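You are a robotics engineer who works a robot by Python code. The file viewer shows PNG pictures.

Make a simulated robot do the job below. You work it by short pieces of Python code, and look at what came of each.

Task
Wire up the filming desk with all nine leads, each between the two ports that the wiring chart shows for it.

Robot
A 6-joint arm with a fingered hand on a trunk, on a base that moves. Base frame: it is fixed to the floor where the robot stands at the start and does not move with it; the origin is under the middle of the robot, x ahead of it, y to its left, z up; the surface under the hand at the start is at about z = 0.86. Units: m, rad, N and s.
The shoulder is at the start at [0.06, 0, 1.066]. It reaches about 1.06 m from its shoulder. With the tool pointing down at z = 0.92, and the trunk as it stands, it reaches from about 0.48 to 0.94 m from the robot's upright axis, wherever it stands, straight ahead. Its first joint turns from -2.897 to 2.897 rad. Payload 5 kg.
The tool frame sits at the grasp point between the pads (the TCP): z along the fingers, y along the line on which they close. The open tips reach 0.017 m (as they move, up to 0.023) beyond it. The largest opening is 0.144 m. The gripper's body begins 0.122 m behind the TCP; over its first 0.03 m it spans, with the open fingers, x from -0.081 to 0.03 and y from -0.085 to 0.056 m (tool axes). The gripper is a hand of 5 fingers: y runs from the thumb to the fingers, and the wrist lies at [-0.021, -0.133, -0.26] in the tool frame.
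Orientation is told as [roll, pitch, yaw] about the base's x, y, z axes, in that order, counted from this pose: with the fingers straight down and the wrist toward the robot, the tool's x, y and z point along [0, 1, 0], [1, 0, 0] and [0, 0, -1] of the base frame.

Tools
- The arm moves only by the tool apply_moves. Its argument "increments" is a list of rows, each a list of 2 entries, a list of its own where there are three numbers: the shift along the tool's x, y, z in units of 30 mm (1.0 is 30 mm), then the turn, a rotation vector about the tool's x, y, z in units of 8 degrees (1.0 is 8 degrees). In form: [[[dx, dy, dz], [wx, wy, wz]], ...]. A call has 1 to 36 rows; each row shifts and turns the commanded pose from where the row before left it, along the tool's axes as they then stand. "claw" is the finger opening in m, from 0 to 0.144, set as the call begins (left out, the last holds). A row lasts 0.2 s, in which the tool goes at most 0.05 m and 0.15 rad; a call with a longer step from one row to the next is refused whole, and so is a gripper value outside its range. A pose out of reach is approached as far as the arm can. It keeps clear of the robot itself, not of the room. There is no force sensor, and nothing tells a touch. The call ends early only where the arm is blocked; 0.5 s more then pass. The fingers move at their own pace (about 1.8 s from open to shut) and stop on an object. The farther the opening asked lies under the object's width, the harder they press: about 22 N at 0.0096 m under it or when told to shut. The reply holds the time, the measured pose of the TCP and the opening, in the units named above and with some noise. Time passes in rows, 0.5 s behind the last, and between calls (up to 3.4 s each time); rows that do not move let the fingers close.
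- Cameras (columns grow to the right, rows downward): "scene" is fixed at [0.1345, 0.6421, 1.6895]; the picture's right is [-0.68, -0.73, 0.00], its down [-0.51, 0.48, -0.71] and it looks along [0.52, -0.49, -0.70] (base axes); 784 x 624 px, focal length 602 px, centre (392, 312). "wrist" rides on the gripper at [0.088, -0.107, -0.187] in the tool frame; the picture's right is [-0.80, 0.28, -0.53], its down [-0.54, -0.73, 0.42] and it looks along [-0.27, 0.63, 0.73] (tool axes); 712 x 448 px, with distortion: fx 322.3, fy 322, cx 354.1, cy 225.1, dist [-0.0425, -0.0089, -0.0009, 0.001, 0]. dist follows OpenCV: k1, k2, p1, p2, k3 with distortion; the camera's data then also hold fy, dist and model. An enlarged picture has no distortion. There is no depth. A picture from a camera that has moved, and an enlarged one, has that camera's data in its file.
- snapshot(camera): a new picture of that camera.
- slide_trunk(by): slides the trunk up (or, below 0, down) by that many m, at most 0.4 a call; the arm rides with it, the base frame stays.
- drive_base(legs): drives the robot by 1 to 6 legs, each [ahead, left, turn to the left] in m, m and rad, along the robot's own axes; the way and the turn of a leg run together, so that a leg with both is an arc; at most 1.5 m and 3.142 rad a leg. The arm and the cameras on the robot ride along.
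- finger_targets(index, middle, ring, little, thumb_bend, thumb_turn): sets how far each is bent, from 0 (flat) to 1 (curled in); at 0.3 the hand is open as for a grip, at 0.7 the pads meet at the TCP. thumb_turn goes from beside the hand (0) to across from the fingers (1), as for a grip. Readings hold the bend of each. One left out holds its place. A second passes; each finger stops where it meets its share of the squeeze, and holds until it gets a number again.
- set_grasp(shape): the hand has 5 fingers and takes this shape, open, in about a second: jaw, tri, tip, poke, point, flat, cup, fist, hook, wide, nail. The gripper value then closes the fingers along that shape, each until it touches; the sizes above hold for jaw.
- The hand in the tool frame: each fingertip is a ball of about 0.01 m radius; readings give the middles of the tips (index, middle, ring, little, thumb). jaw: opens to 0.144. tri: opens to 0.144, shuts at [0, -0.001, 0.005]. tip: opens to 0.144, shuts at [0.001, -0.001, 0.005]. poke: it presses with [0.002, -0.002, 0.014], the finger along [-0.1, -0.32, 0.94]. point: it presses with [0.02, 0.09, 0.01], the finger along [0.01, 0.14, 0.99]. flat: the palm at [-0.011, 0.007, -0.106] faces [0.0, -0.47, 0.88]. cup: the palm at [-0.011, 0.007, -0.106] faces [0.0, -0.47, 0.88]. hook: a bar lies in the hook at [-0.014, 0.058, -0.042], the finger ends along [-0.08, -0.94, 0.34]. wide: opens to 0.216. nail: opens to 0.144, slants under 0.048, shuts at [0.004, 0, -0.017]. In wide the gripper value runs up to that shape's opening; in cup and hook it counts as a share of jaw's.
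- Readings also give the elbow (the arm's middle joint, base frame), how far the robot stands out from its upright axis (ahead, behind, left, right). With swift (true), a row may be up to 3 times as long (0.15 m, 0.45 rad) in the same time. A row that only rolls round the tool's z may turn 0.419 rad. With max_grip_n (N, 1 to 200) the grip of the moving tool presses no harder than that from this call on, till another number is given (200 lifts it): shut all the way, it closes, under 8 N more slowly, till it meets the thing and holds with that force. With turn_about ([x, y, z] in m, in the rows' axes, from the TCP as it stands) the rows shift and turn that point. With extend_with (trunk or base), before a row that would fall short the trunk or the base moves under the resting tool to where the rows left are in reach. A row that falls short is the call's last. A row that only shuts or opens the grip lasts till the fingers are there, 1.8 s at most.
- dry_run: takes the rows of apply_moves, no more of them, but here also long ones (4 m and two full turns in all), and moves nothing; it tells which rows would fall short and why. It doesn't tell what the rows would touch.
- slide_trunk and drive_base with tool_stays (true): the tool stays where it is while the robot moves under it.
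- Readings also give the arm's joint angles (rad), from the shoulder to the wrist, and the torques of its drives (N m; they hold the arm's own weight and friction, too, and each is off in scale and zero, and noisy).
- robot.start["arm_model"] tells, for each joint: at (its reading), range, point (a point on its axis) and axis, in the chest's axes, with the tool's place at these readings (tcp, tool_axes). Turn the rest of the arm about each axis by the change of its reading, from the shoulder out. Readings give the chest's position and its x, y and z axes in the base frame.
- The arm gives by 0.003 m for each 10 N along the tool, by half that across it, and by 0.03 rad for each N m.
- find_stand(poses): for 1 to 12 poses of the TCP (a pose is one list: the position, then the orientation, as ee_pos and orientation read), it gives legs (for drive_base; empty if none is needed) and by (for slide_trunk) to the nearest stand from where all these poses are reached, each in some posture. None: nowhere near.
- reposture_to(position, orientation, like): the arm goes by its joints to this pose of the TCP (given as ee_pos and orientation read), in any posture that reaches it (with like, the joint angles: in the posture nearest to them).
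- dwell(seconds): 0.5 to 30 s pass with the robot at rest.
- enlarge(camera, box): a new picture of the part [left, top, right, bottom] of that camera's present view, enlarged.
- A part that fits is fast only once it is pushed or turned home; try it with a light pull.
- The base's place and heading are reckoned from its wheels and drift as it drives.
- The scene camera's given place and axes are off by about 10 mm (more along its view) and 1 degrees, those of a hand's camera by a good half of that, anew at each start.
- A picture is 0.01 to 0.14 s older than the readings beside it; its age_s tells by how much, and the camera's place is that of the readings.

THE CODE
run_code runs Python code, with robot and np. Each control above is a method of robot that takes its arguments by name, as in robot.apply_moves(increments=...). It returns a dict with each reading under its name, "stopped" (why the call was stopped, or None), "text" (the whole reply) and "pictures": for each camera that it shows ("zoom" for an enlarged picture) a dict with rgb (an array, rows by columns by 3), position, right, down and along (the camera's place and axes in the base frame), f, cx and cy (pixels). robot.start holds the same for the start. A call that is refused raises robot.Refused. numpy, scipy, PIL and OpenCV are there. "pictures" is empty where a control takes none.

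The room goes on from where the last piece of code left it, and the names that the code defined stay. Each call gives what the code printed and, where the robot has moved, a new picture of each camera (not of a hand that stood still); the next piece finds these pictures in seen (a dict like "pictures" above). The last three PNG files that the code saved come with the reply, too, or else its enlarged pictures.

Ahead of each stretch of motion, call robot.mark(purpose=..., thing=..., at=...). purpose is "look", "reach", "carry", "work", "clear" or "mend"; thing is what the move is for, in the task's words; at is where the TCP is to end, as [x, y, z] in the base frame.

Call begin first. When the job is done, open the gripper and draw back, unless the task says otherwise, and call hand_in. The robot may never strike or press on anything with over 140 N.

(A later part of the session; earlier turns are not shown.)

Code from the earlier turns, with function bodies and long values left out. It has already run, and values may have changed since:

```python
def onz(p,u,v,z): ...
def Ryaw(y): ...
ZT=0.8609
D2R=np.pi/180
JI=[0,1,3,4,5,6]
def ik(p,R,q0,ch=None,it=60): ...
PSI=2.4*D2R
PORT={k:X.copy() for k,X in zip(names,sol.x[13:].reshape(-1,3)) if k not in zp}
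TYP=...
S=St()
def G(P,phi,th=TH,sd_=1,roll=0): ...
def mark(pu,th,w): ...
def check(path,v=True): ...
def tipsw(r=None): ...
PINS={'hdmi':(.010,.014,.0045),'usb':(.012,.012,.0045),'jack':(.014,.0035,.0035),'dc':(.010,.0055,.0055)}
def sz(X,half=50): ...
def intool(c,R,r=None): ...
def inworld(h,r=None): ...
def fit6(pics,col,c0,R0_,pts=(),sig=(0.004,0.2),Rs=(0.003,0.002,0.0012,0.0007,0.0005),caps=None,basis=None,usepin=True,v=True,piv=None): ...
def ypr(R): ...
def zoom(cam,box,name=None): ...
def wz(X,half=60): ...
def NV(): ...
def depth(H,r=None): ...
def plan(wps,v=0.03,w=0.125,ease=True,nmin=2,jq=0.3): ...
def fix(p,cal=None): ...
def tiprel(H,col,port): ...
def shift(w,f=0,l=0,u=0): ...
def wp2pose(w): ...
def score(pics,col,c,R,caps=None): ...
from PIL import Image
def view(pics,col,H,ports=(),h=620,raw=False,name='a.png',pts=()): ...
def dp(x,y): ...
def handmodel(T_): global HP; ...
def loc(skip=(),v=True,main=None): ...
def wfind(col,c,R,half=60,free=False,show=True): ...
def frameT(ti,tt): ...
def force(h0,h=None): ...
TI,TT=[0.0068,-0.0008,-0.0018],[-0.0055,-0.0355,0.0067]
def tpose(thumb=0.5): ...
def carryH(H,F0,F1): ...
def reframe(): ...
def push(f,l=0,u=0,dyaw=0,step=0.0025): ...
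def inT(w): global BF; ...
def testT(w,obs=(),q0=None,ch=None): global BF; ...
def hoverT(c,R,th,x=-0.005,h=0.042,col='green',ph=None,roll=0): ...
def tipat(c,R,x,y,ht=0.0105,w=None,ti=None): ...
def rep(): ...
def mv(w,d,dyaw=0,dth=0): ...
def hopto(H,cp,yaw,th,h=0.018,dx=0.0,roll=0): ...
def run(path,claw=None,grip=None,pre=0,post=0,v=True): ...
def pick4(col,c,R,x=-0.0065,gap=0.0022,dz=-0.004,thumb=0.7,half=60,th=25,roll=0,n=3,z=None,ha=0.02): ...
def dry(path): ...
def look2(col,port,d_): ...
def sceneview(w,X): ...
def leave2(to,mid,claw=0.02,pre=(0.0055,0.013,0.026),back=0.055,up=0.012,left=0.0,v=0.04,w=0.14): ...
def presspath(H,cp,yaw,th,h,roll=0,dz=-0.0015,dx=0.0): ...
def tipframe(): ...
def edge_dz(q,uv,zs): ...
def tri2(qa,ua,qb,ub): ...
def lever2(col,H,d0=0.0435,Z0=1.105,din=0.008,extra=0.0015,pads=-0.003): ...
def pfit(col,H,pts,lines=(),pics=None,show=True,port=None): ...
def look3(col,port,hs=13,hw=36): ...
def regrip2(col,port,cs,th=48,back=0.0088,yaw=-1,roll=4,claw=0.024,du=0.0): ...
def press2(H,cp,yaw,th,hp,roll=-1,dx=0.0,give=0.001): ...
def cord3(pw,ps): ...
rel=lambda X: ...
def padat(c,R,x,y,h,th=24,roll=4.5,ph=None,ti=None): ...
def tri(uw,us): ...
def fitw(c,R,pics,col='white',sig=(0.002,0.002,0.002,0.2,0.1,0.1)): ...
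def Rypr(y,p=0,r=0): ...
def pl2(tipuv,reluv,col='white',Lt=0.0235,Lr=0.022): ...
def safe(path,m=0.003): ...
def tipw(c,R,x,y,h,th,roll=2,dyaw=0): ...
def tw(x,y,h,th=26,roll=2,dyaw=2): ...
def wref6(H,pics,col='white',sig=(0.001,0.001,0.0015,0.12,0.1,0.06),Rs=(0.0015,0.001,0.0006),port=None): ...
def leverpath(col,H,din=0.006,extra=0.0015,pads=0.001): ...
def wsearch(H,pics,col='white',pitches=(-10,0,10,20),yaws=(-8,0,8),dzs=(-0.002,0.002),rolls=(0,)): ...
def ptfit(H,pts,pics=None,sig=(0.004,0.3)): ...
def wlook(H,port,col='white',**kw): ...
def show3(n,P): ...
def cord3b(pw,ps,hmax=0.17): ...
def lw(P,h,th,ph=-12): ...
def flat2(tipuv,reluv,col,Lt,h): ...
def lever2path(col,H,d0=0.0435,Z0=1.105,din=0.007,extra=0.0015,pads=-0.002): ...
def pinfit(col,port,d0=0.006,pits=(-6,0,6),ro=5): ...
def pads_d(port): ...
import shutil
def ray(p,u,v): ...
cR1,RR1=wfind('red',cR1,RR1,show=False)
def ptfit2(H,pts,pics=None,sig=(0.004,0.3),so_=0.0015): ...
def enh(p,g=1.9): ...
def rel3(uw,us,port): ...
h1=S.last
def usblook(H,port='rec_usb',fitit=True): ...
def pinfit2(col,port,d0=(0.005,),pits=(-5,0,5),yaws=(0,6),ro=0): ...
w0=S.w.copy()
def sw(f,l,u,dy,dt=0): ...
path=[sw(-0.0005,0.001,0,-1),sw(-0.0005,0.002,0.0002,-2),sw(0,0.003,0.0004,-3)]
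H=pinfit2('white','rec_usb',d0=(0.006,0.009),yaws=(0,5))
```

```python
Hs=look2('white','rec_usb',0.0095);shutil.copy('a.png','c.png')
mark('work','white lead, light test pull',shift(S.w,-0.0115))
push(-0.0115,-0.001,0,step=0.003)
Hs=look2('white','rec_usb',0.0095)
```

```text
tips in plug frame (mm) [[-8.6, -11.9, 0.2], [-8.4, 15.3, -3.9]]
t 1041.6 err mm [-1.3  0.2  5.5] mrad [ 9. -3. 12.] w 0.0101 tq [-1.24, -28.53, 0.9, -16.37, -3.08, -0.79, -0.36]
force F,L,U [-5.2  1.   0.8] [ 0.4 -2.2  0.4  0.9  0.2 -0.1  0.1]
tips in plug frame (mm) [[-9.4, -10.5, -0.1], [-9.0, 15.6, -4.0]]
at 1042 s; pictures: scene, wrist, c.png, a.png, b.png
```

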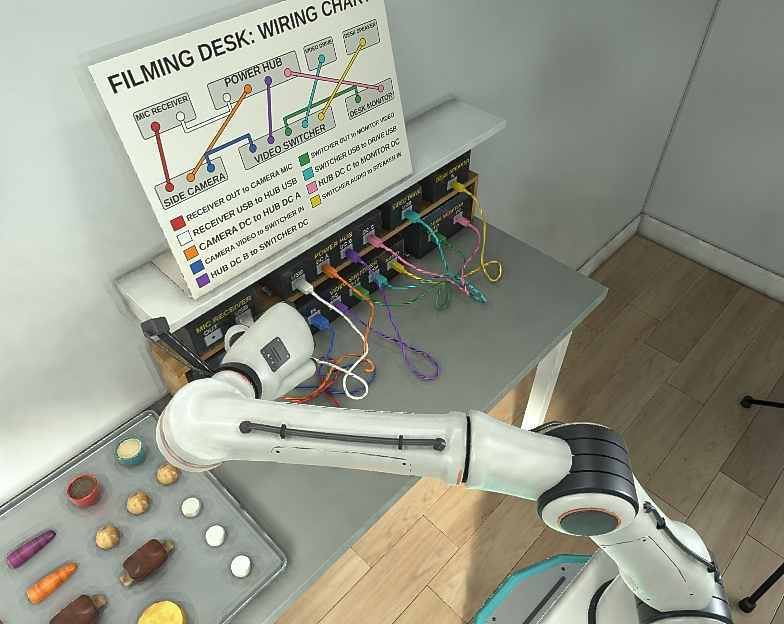

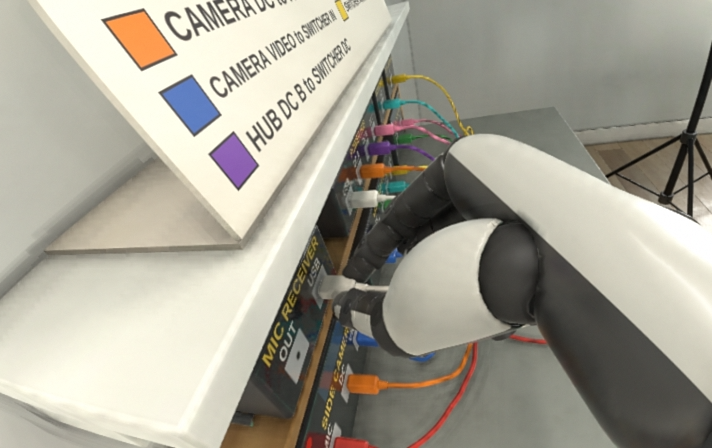

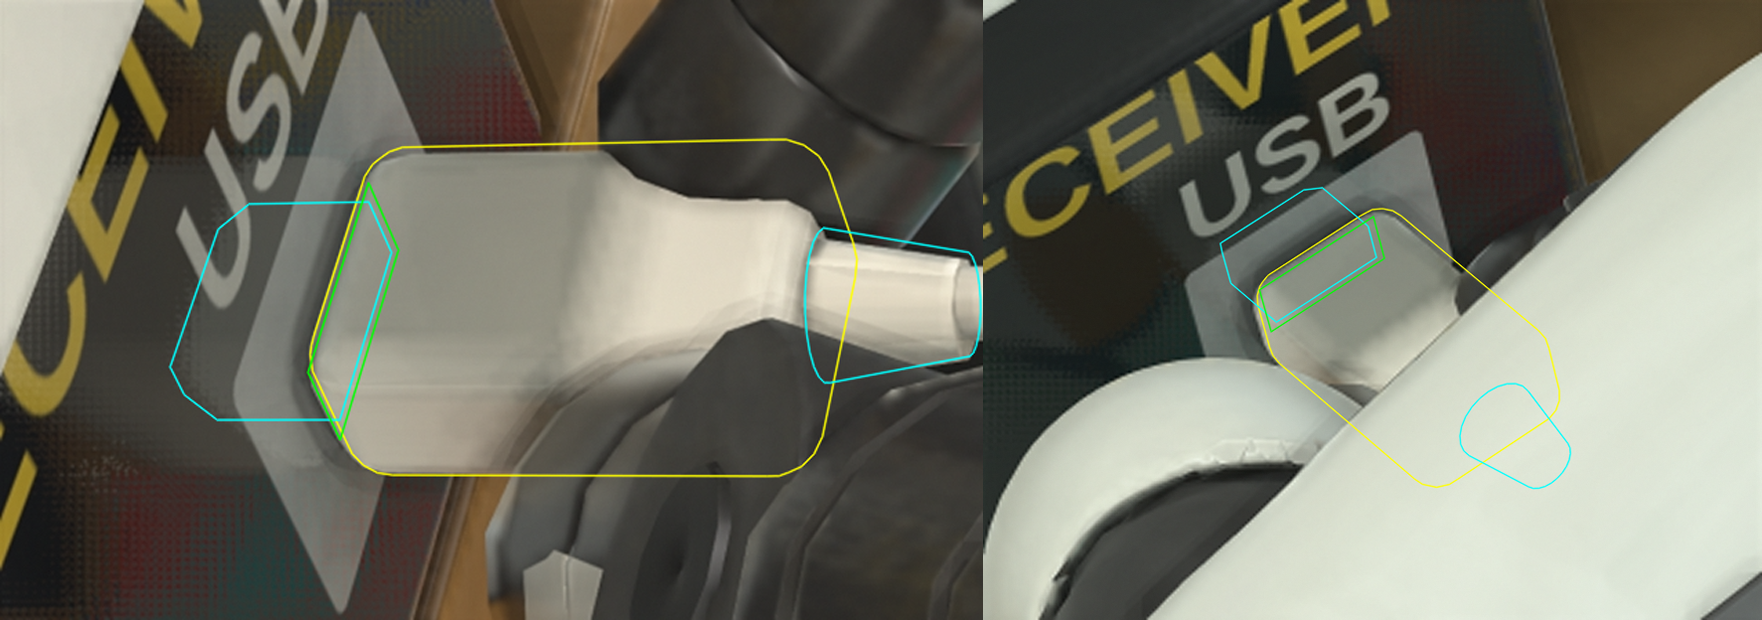

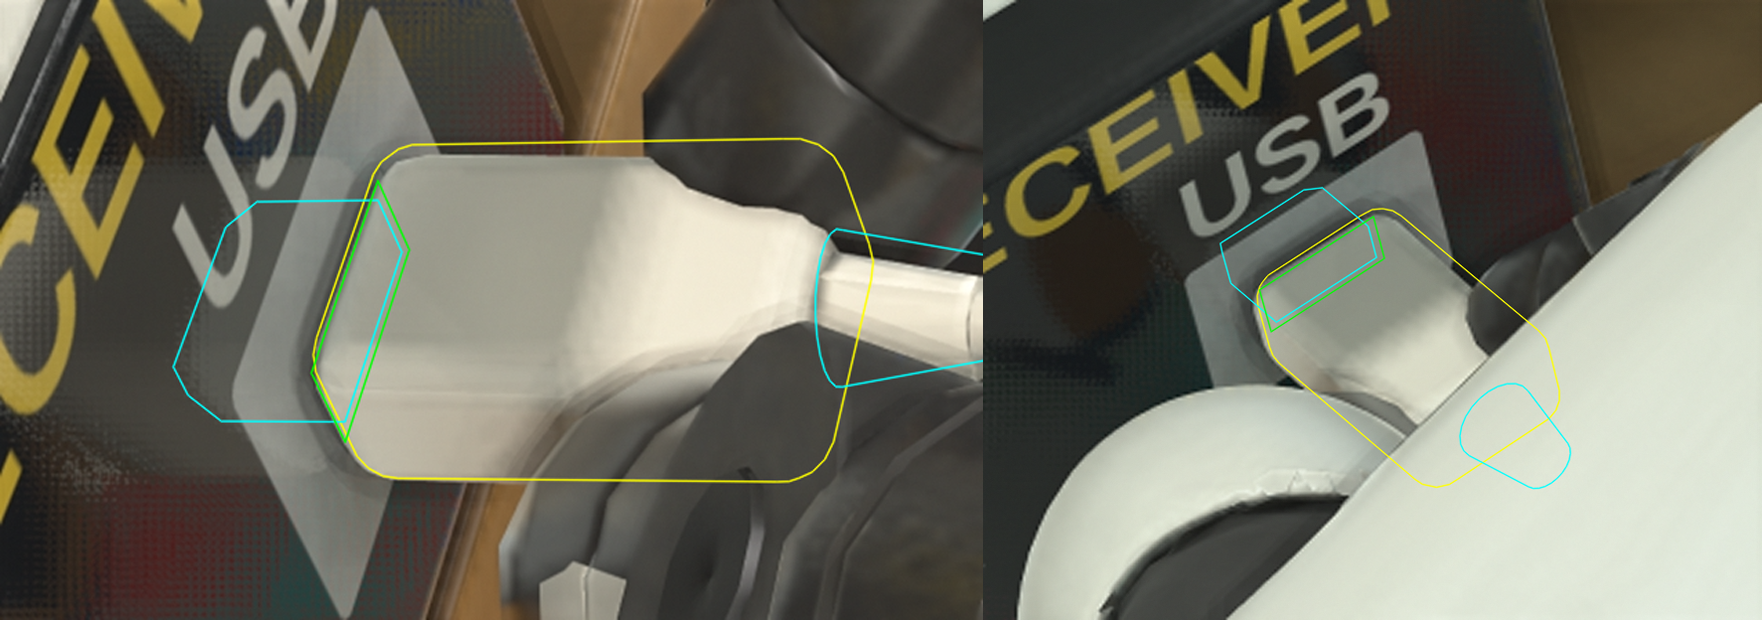

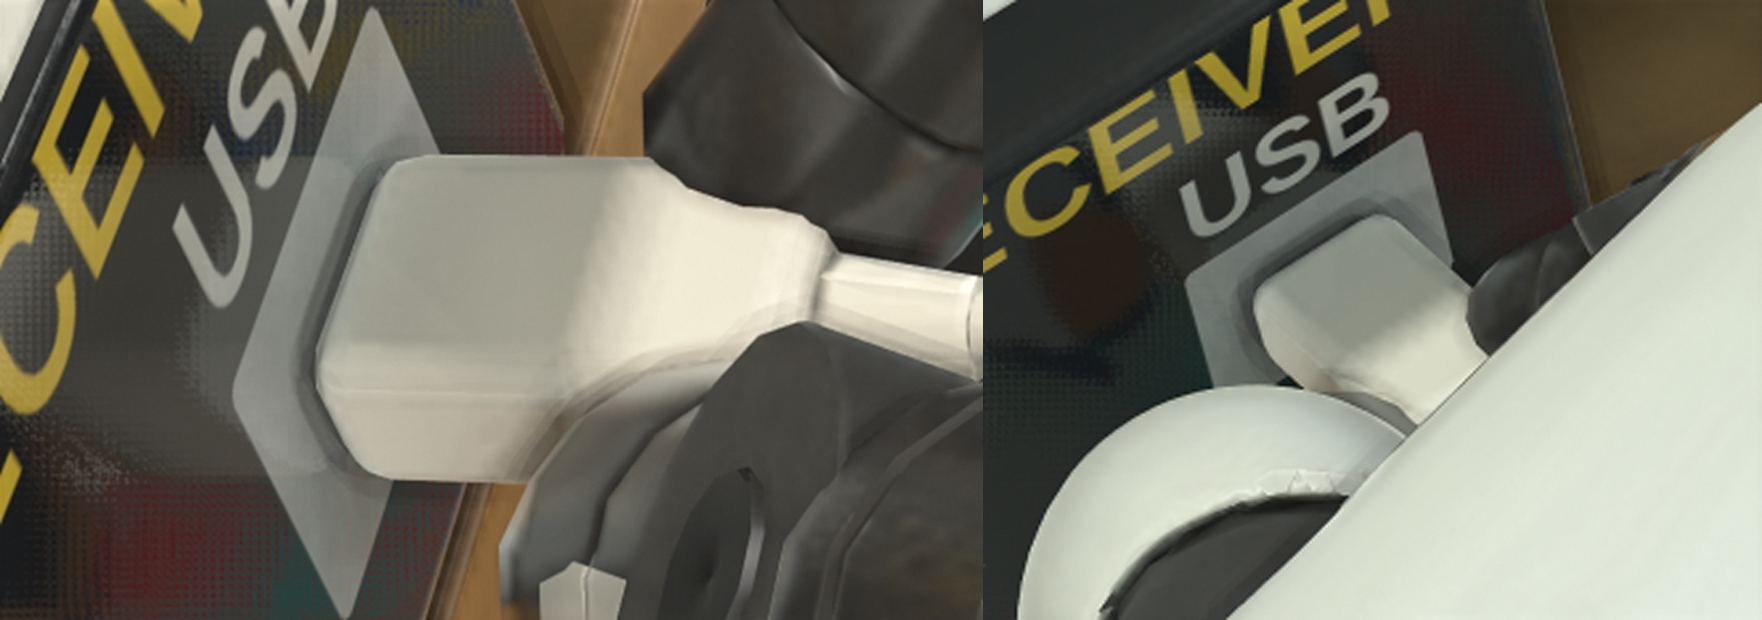

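```python
mark('work','white lead, plug in RECEIVER USB',shift(S.w,0.0065))
push(0.0065,step=0.0035)
S.thing='red lead, free plug'
wT=hoverT(cR1,RR1,23,col='red',h=0.05,x=-0.008,roll=3,ph=163);testT(wT)
to=inT(wT);print(to)
path=leave2(to,[G([0.59,0.385,1.04],22,42,1,3),G([0.53,0.37,1.02],85,24,1,14),G([0.50,0.35,0.96],140,17,1,24)],pre=(0.003,0.005,0.012,0.026),back=0.06,up=0.014)
safe(path[3:],0.002);dry(path)
q=np.array(S.last['joint angles']);ch=np.array(S.last['chest position'])
for a in path[::3]+[path[-1]]:
    p,R=wp2pose(a);q,e_=ik(p,R,q,ch);print(a.round(3),q[JI].round(2))
```

```text
t 1042.5 err mm [-6.3  0.8  5.5] mrad [14. -4.  3.] w 0.0098 tq [-0.26, -26.37, 0.93, -17.2, -4.01, -2.6, -0.28]
force F,L,U [4.5 2.  1.3] [ 0.1 -1.4  0.5  1.   0.1 -0.1 -0. ]
[163.  23.   1.   3.] clear [0.12  0.092 0.1   0.046] [15 37 36  2] q [-0.24  0.22  1.33 -0.24  1.91 -1.25] e 0.000 obs []
[  0.5004   0.3522   0.9008 153.1949  19.2097   1.      22.2746]
rows 25 clear rack/shelf/chart/table [0.028 0.051 0.067 0.033] [(0, 1), (0, 7), (0, 7), (24, 2)] lim 0.80 q6 1.38 dq 0.22 err 0.0000 [-0.24  0.22  1.33 -0.24  1.91 -1.25]
dry: every row is in reach
[ 0.725  0.381  1.    -2.141 49.515  1.    -8.187] [-0.72  0.52  1.01 -1.79  2.02  1.91]
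[ 0.702  0.38   1.    -2.141 49.515  1.    -8.187] [-0.74  0.46  1.11 -1.79  2.03  1.94]
[ 0.622  0.381  1.031  6.764 46.708  1.    -3.476] [-0.81  0.16  1.38 -1.65  1.94  1.94]
[ 0.581  0.385  1.04  28.056 40.135  1.     4.548] [-0.72 -0.1   1.55 -1.22  1.58  1.72]
[ 0.556  0.381  1.035 49.706 33.183  1.     8.642] [-0.54 -0.2   1.58 -0.8   1.39  1.2 ]
[ 0.539  0.374  1.026 71.428 26.917  1.    11.815] [-0.37 -0.16  1.52 -0.46  1.41  0.56]
[ 0.524  0.367  1.015 93.519 22.481  1.    15.734] [-0.26 -0.06  1.4  -0.29  1.6  -0.04]
[  0.508   0.357   0.997 115.44   18.879   1.     20.885] [-0.22  0.08  1.26 -0.3   1.85 -0.56]
[  0.5     0.35    0.963 138.282  17.011   1.     23.981] [-0.24  0.18  1.21 -0.35  2.   -1.02]
[  0.5     0.352   0.901 153.195  19.21    1.     22.275] [-0.24  0.22  1.33 -0.24  1.91 -1.25]
[  0.5     0.352   0.901 153.195  19.21    1.     22.275] [-0.24  0.22  1.33 -0.24  1.91 -1.25]
at 1042 s; pictures: scene, wrist
```

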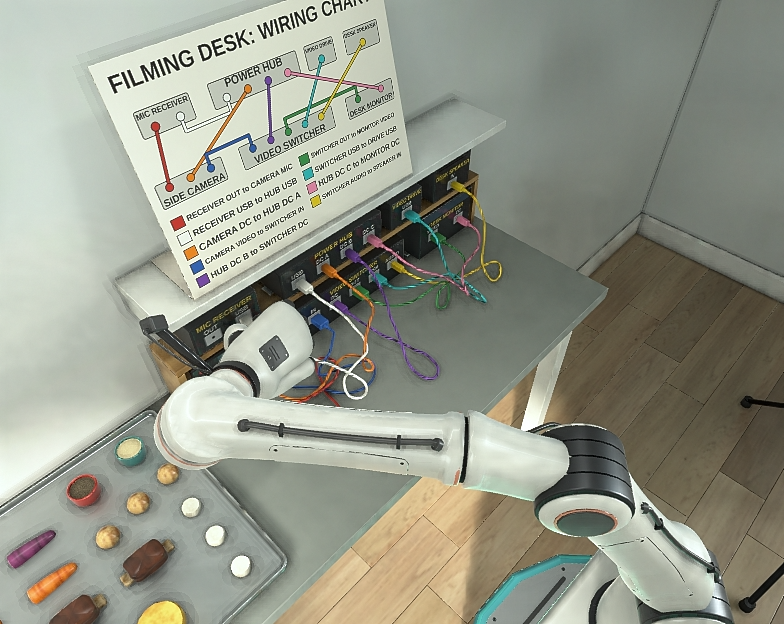

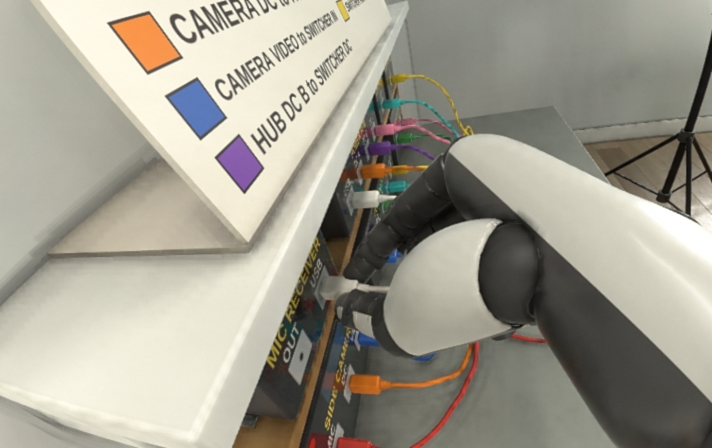

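```python
mark('clear','white lead',path[7])
r=run(path[:8],claw=0.025);rest=path[8:]
Image.fromarray(sz(np.array([0.66,0.34,0.96]),90)['rgb']).save('a.png')
```

```text
t 1044.7 err mm [-6.   0.1  5.5] mrad [13. -3.  6.] w 0.0283 tq [0.27, -17.2, 0.84, -17.14, -3.31, -1.51, -0.34]
at 1045 s; pictures: scene, wrist, a.png
```

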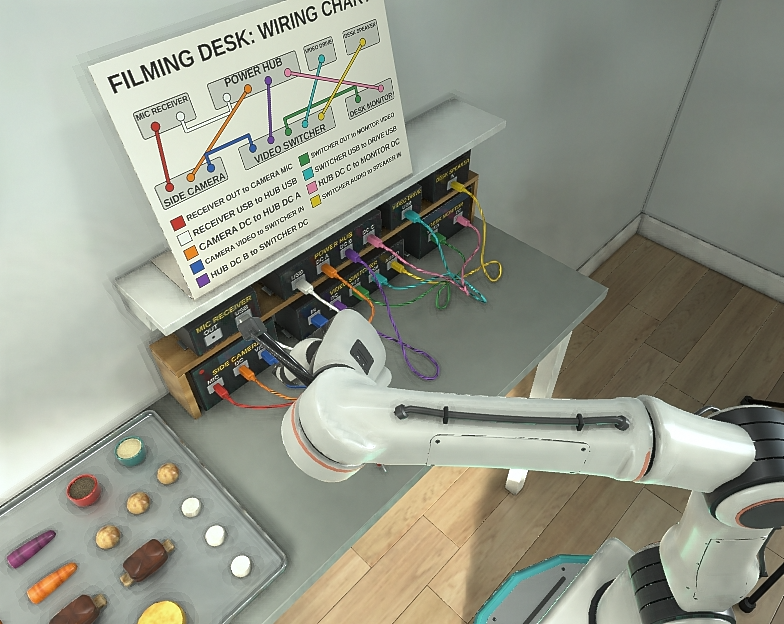

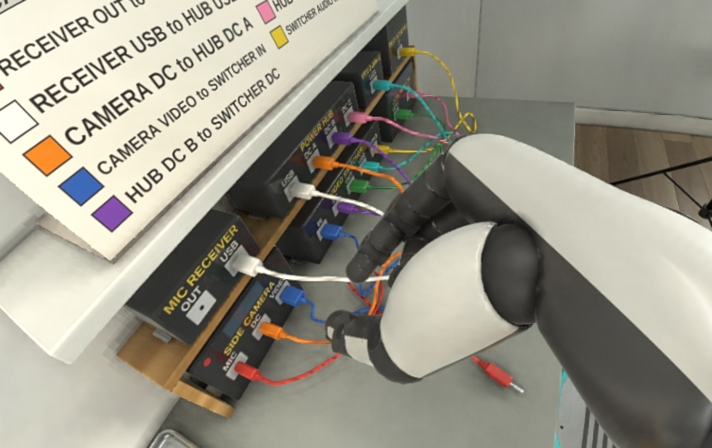

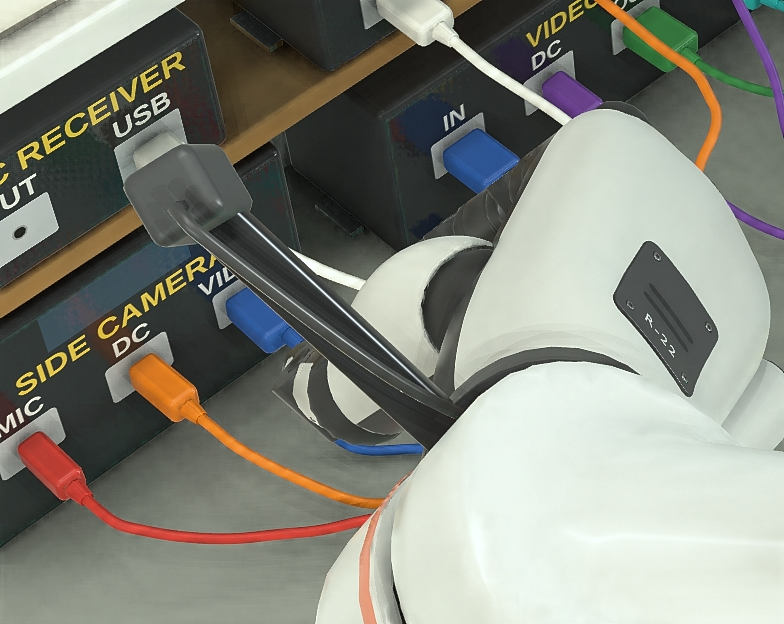

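```python
p1=zoom('wrist',[225,200,445,340]);p2=zoom('scene',[240,300,340,380]);view([p1,p2],'white',H,raw=True)
print(tipsw().round(3),force(h1)[0])
```

```text
[[0.603 0.365 1.042]
 [0.539 0.381 1.085]
 [0.514 0.381 1.077]
 [0.496 0.38  1.072]
 [0.594 0.41  1.044]] [ 6.8  0.7 -5.2]
at 1045 s; pictures: a.png
```

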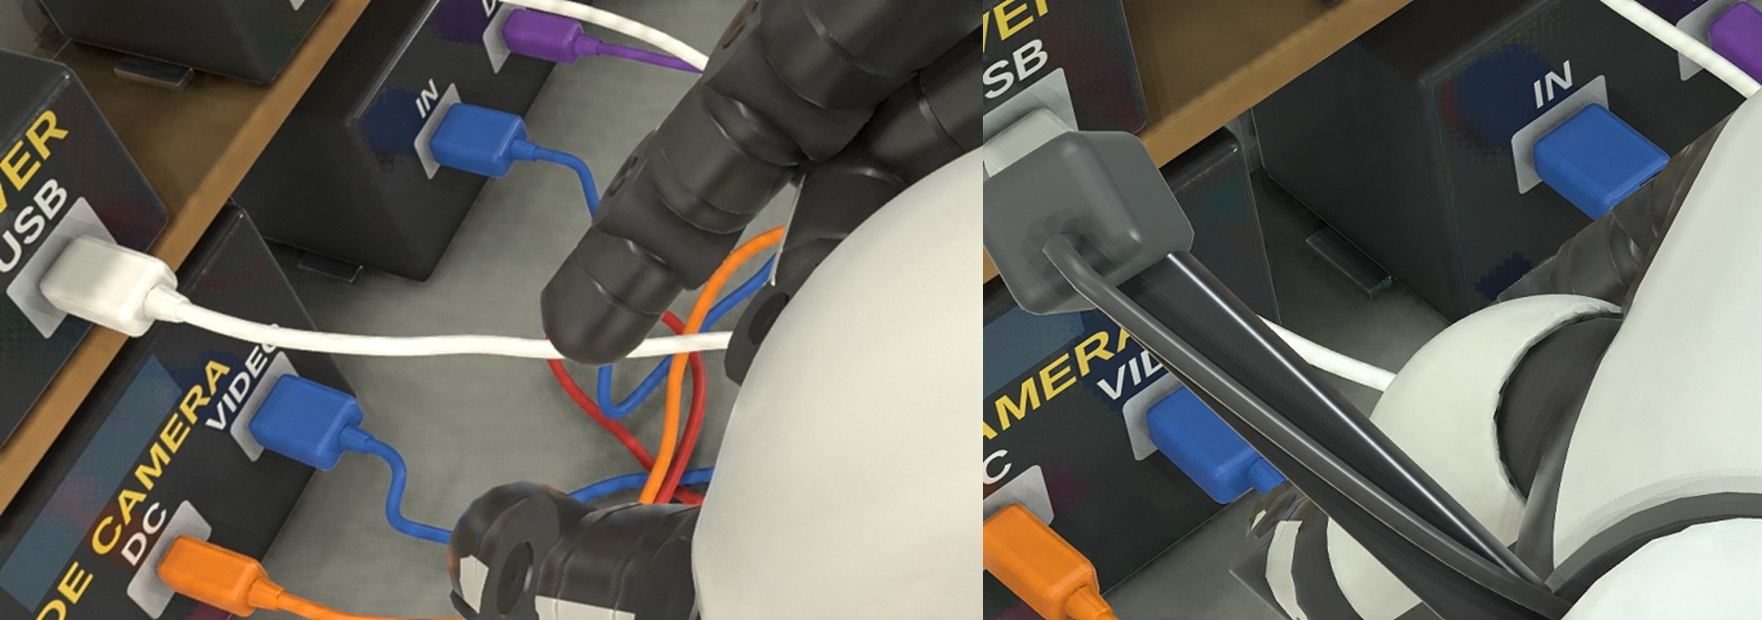

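```python
mark('reach','red lead, free plug',to)
r=run(rest,claw=0.02,grip=14);print(r['stopped'])
frameT(TI,TT);handmodel(True);tpose(0.55)
cR1,RR1=wfind('red',cR1,RR1)
Image.fromarray(sz(np.array([0.66,0.36,0.92]),110)['rgb']).save('b.png')
```

```text
t 1049.2 err mm [-3.5  1.   3. ] mrad [13. -5.  8.] w 0.0176 tq [0.02, -21.93, 0.75, -16.83, 1.63, 0.55, -0.23]
None
t 1050.4 [0.0069, -0.0014, -0.0028] [-0.0021, -0.0385, 0.0049]
fit d [ 0.2 -0.  -0.2] [ 0.  -0.   0.2] +- [0.2 0.1 1.3] [1.1 1.1 0.3] n [113, 82] rms 0.05
red [0.4844 0.3391 0.8682] h 7.0 [163.7   0.2   0. ]
tips in plug frame [[-4.0, -16.6, 46.4], [-0.5, 22.0, 50.3]]
at 1050 s; pictures: scene, wrist, a.png, b.png
```

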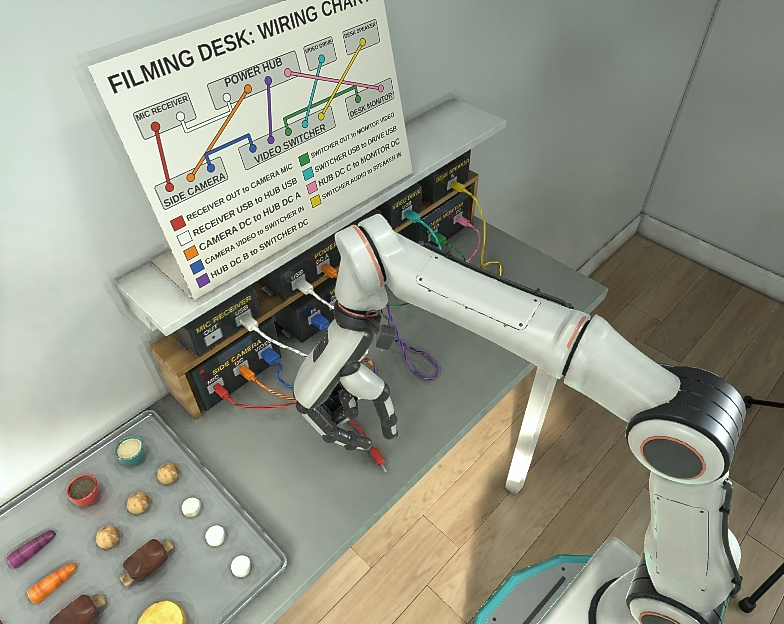

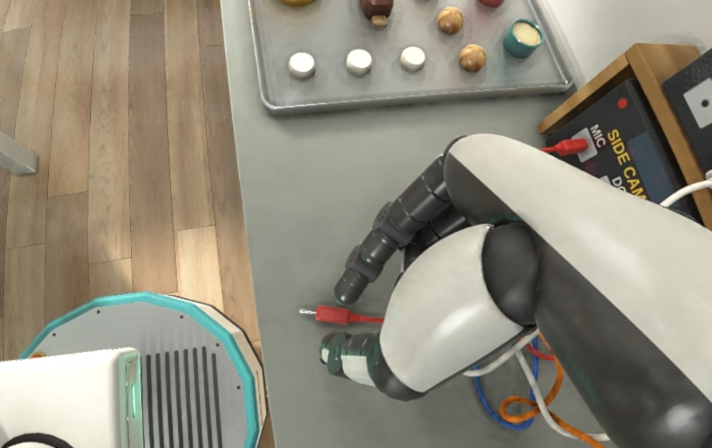

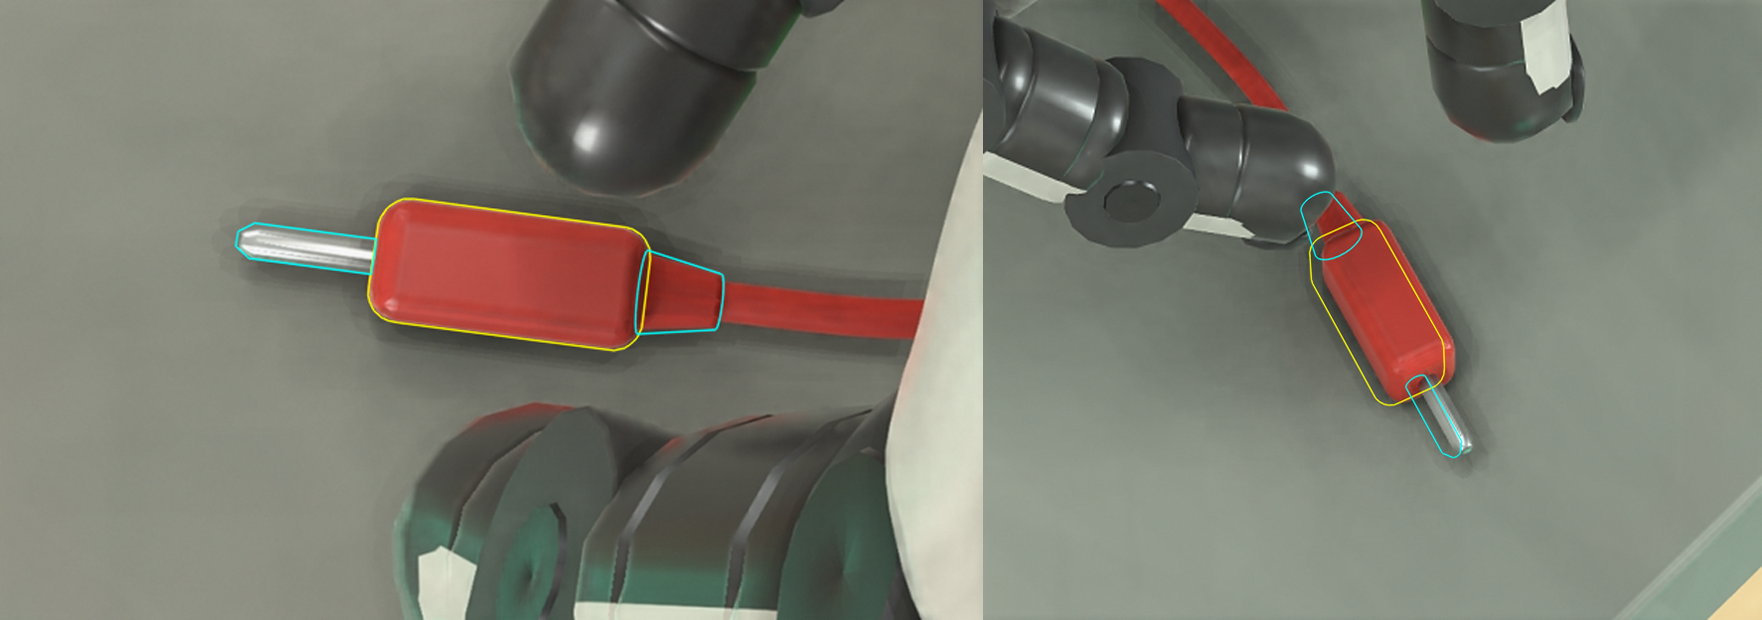

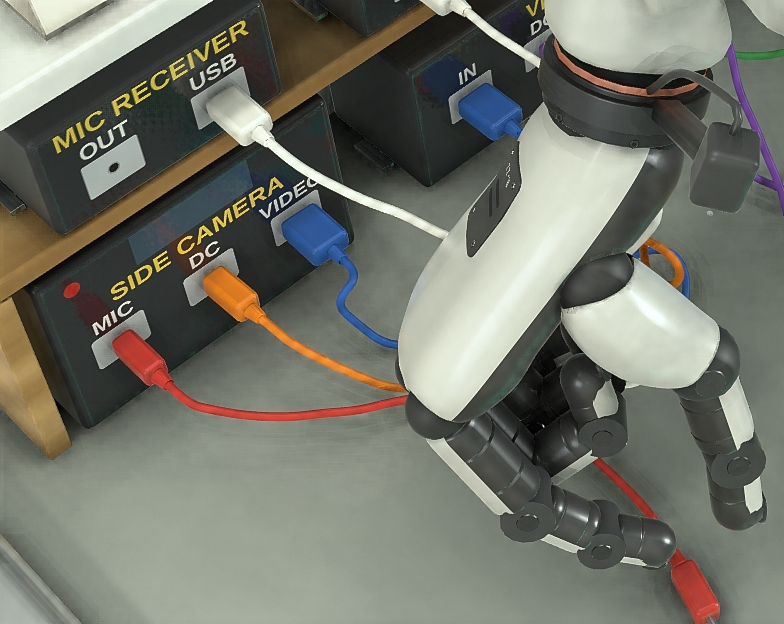

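```python
X=np.array([0.57,0.54,ZT+0.012]);pics=[wz(X,100),sz(X,75)];view(pics,'red',intool(cR1,RR1),raw=True)
Image.fromarray(sz(np.array([0.445,0.55,ZT+0.01]),22)['rgb']).save('b.png')
```

```text
at 1050 s; pictures: a.png, b.png
```

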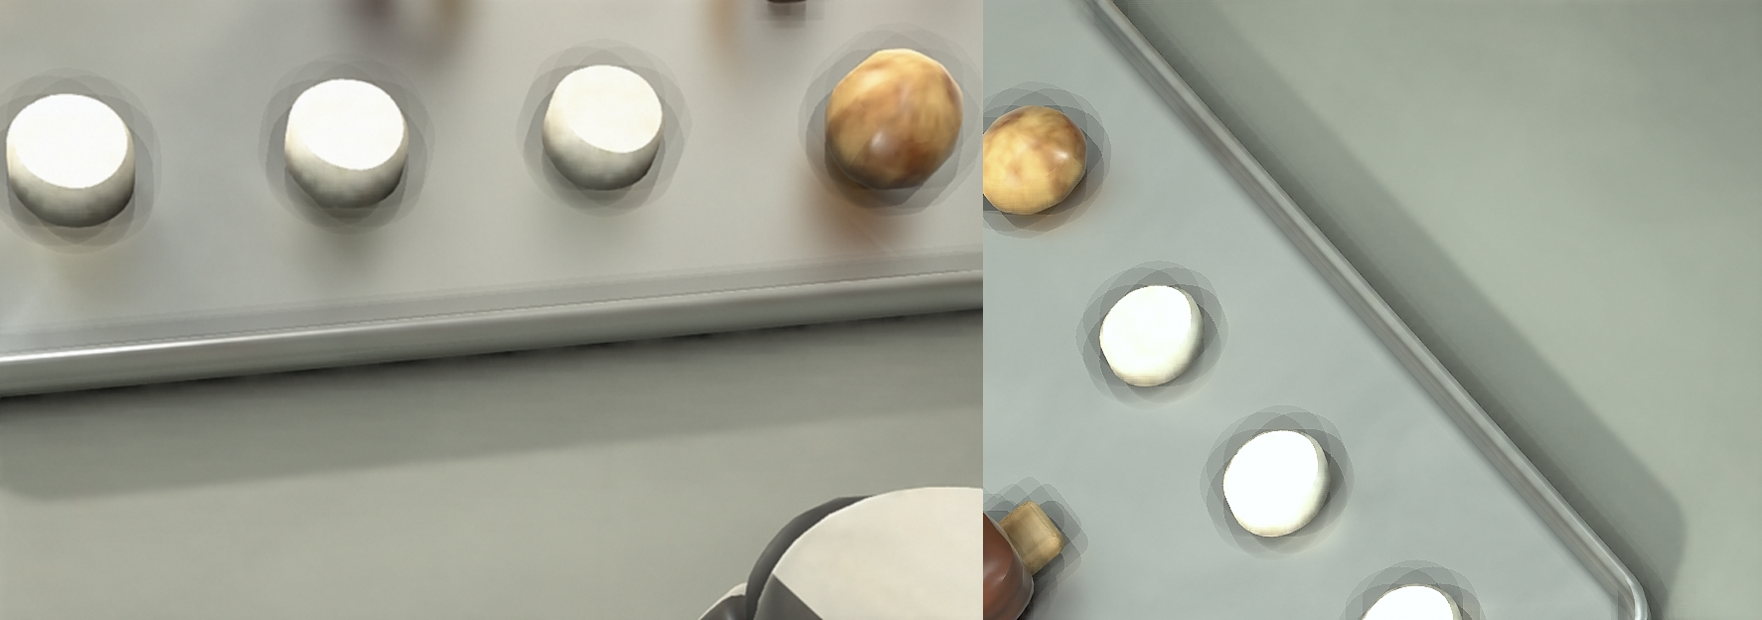

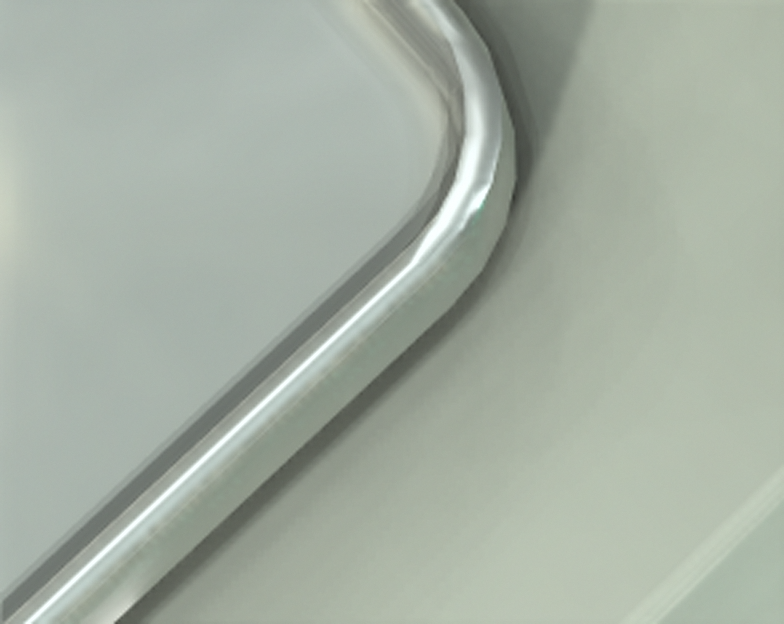

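```python
Pr=cord3b([(20,352),(300,329),(600,305),(950,277)],[(1085,-10),(1115,22),(1365,301),(1615,577),(1640,604)],hmax=0.03);show3('rim',Pr)
qw=fix(S.pics[0]);show3('foot',np.array([onz(qw,*dp(*u)[1],ZT) for u in[(20,396),(500,352),(950,311)]]))
qs=fix(S.pics[1]);show3('scene h13',np.array([onz(qs,*dp(*u)[1],ZT+0.013) for u in[(1115,22),(1365,301),(1615,577)]]))
show3('food',np.array([onz(qs,*dp(*u)[1],ZT+0.015) for u in[(1152,330),(1276,478),(1035,160)]]))
for x in(0.56,0.60):
  for ph in(5,12): testT(G([x,0.537,ZT+0.02],ph,32,1,1))
```

```text
px [2, 2, 2, 1]
rim [(0.472, 0.535, 15), (0.529, 0.538, 14), (0.595, 0.54, 14), (0.679, 0.544, 13)]
foot [(0.471, 0.536, 0), (0.576, 0.54, 0), (0.687, 0.545, 0)]
scene h13 [(0.7, 0.545, 13), (0.573, 0.54, 13), (0.463, 0.535, 13)]
food [(0.605, 0.587, 15), (0.546, 0.585, 15), (0.674, 0.585, 15)]
[ 5. 32.  1.  1.] clear [0.165 0.136 0.163 0.013] [ 0 18 18  9] q [-0.87  0.32  1.32 -1.09  1.87  2.21] e 0.000 obs []
[12. 32.  1.  1.] clear [0.163 0.137 0.163 0.013] [ 0 18 18  9] q [-0.85  0.27  1.38 -1.04  1.76  2.14] e 0.000 obs []
[ 5. 32.  1.  1.] clear [0.125 0.098 0.13  0.013] [ 0 18 18  9] q [-0.82  0.41  1.2  -1.09  1.88  2.14] e 0.000 obs []
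[12. 32.  1.  1.] clear [0.123 0.099 0.13  0.013] [ 0 18 18  9] q [-0.8   0.36  1.27 -1.04  1.77  2.08] e 0.000 obs []
at 1050 s; pictures: none, as the robot has not moved
```

```python
def rimy(x): return 0.5395+(x-0.573)*0.043
c=cR1.copy();qq=fix(wz(c,60));dr=(c-qq['position']);dr/=np.linalg.norm(dr);c=c+dr*((ZT+0.0068-c[2])/dr[2]);c[2]=ZT+0.0062;RR=Ryaw(ypr(RR1)[0]*D2R)
w=S.w.copy();w[3]=163.7;w[4]=24;w[6]=4.5;w=tipat(c,RR,-0.008,-0.0178,w=w);check([w])
H=pick4('red',c,RR,x=-0.0078,dz=-0.0045,th=24,roll=4.5,n=3,ha=0.02)
```

```text
rows 1 clear rack/shelf/chart/table [0.114 0.069 0.079 0.002] [(0, 17), (0, 36), (0, 36), (0, 2)] lim 1.04 q6 1.82 dq 0.08 err 0.0000 [-0.24  0.25  1.4  -0.21  1.82 -1.24]
rows 7 clear rack/shelf/chart/table [ 0.114  0.069  0.078 -0.002] [(2, 17), (6, 36), (6, 36), (6, 2)] lim 0.96 q6 1.81 dq 0.03 err 0.0000 [-0.24  0.25  1.41 -0.21  1.81 -1.23]
t 1052.3 err mm [-4.2  0.8  6.2] mrad [16. -1.  8.] w 0.0227 tq [-0.64, -21.5, 0.49, -16.01, 1.45, 0.68, -0.24]
[-0.9  0.  -1. ] [10.1 14.6] [0.0083, -0.0043, -0.0023]
1053.6 [0.0089, -0.0011, -0.0005] [-0.004, -0.0254, 0.0068] [0.73, 1.0, 1.0, 1.0, 0.7, 1.0] F [ 0.6  0.8 -7.1] h [9.5 8.8] dist 28.5 0.0133
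fit d [-0.  -0.3  0.1] [0.1 0.2 2.2] +- [0.2 0.2 1.1] [1.7 1.6 0.7] n [62, 82] rms 0.07
red [0.4868 0.343  0.8677] h 6.4 [169.1   0.2   0.1]
tips in plug frame (mm) [[-5.9, -12.9, 3.0], [-6.7, 15.5, 2.3]]
tilt 24.7
at 1054 s; pictures: scene, wrist, a.png
```

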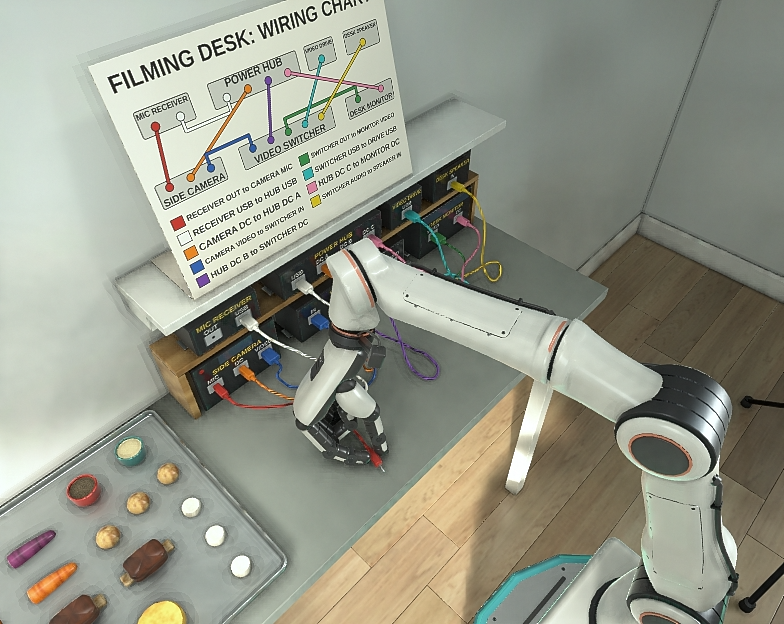

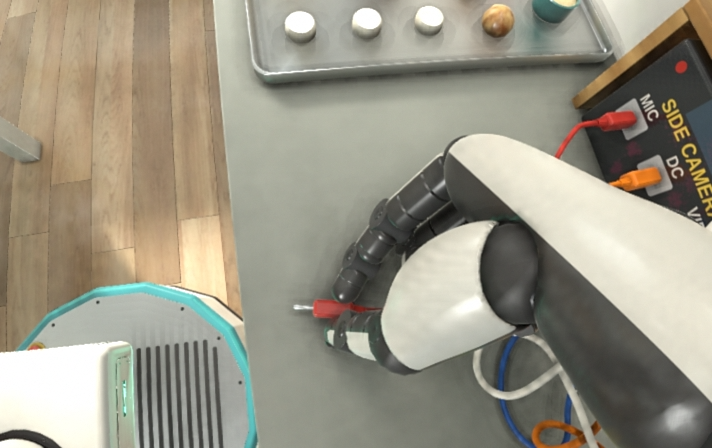

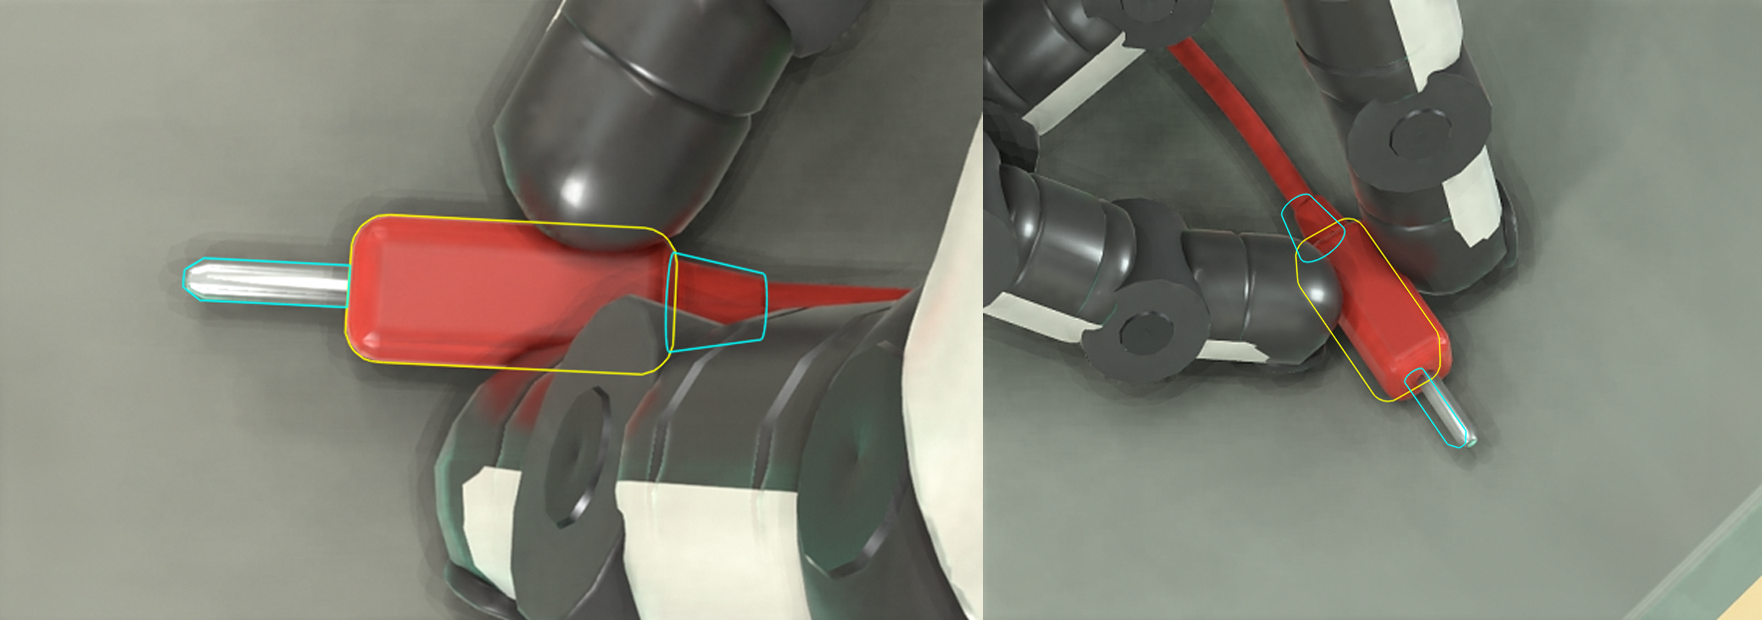

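```python
reframe();w0=S.w.copy();print(w0)
ped=np.array([0.595,rimy(0.595),ZT]);wc=hopto(H,ped,18,33,h=0.0225,roll=1);wc[3]=(wc[3]+180)%360-180;print(wc)
first=[mv(w0,[0,0,3]),mv(w0,[0,0,7]),mv(w0,[0,0,14])];S.w=first[-1]
try: path=first+plan([G([0.502,0.362,ZT+0.034],148,24,1,1),G([0.530,0.435,ZT+0.047],85,26,1,1),G([0.570,0.505,ZT+0.047],35,30,1,1),mv(wc,[0,0,13])],v=0.03,w=0.11)
finally: S.w=w0
safe(path[2:]);assert dry(path)
q=np.array(S.last['joint angles']);ch=np.array(S.last['chest position'])
for i,a in list(enumerate(path))[::3]+[(len(path)-1,path[-1])]:
    p,R=wp2pose(a);q,e_=ik(p,R,q,ch);print(i,a.round(3),q[JI].round(2))
```

```text
[  0.4957   0.3401   0.8623 170.3335  26.259    1.      -0.667 ]
[ 0.595   0.5404  0.8837 19.4166 33.      1.      1.    ]
rows 27 clear rack/shelf/chart/table [0.113 0.072 0.081 0.013] [(2, 15), (0, 36), (0, 36), (0, 9)] lim 0.97 q6 1.45 dq 0.15 err 0.0000 [-0.77  0.33  1.25 -0.93  1.75  2.03]
dry: every row is in reach
0 [  0.496   0.34    0.865 170.333  26.259   1.     -0.667] [-0.24  0.25  1.4  -0.21  1.82 -1.23]
3 [  0.496   0.343   0.879 167.271  25.832   1.     -0.366] [-0.25  0.24  1.38 -0.22  1.83 -1.18]
6 [  0.502   0.361   0.895 148.762  24.004   1.      0.997] [-0.27  0.17  1.41 -0.23  1.7  -0.78]
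9 [  0.508   0.381   0.901 130.107  24.225   1.      1.   ] [-0.3   0.12  1.46 -0.24  1.59 -0.39]
12 [  0.516   0.403   0.906 111.466  24.827   1.      1.   ] [-0.34  0.08  1.5  -0.3   1.51  0.02]
15 [ 0.526  0.425  0.908 92.837 25.637  1.     1.   ] [-0.41  0.05  1.53 -0.39  1.46  0.45]
18 [ 0.537  0.449  0.908 74.216 26.563  1.     1.   ] [-0.49  0.05  1.54 -0.52  1.46  0.89]
21 [ 0.55   0.473  0.908 55.626 27.883  1.     1.   ] [-0.59  0.08  1.51 -0.66  1.52  1.3 ]
24 [ 0.568  0.501  0.908 37.092 29.749  1.     1.   ] [-0.68  0.17  1.41 -0.8   1.63  1.68]
27 [ 0.592  0.537  0.898 20.929 32.665  1.     1.   ] [-0.76  0.31  1.26 -0.92  1.74  2.  ]
28 [ 0.595  0.54   0.897 19.417 33.     1.     1.   ] [-0.77  0.33  1.25 -0.93  1.75  2.03]
at 1054 s; pictures: scene, wrist
```

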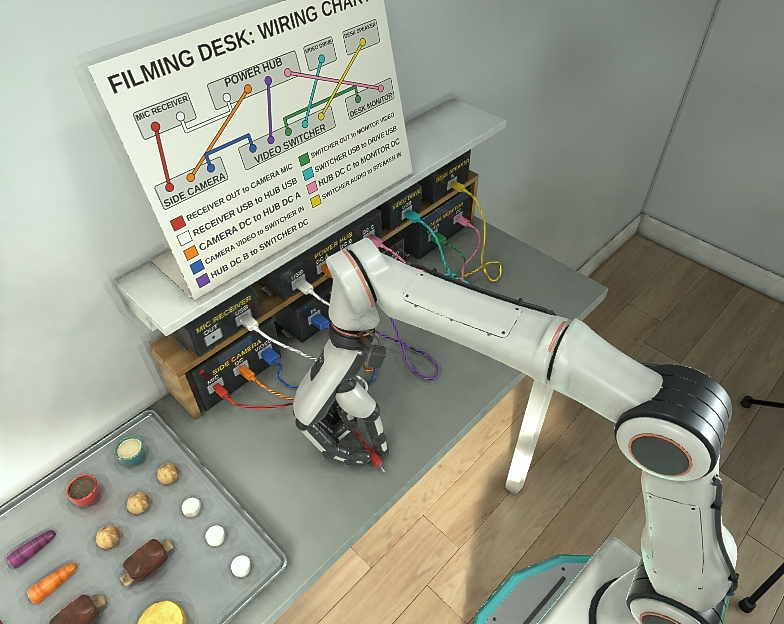

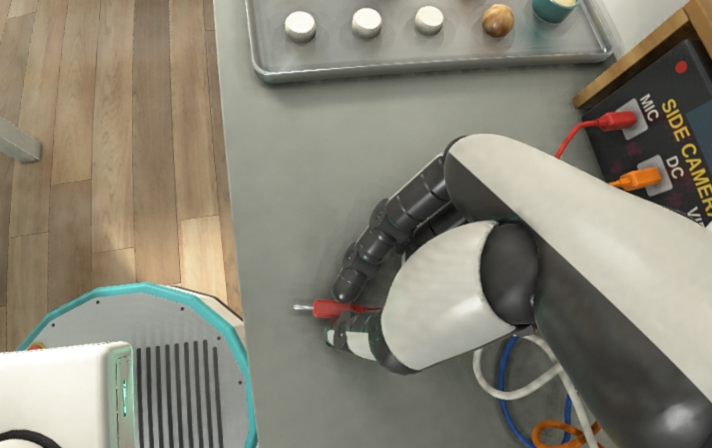

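```python
mark('carry','red lead, free plug',wc);F0_=S.last['fingertips'];r=run(path[:22]);rest=path[22:];rep()
H=carryH(H,F0_,r['fingertips']);c,R=inworld(H);pics=[wz(c,60)]
H=wsearch(H,pics,col='red',pitches=(-5,3),yaws=(0,),dzs=(0,))
```

```text
t 1058.5 err mm [-3.8  0.2  4.5] mrad [14. -8.  4.] w 0.0124 tq [0.02, -18.29, 1.17, -18.37, -1.01, -0.87, -0.21]
1058.5 [0.0093, 0.0033, -0.0007] [-0.0048, -0.0198, 0.0051] [0.73, 1.0, 1.0, 1.0, 0.7, 1.0] F [ 8.1 -3.3 -1.5] h [49.7 50.6] dist 27.7 0.0124
0.58 [59.2  1.2 -0.8] tilt 30.0 tips in plug frame (mm) [[-5.9, -15.0, 2.0], [-6.4, 12.6, 3.2]]
0.58 [58.2 -8.9  7.4] tilt 20.0 tips in plug frame (mm) [[-5.2, -14.8, 3.9], [-6.0, 12.7, 1.3]]
at 1059 s; pictures: scene, wrist, a.png
```

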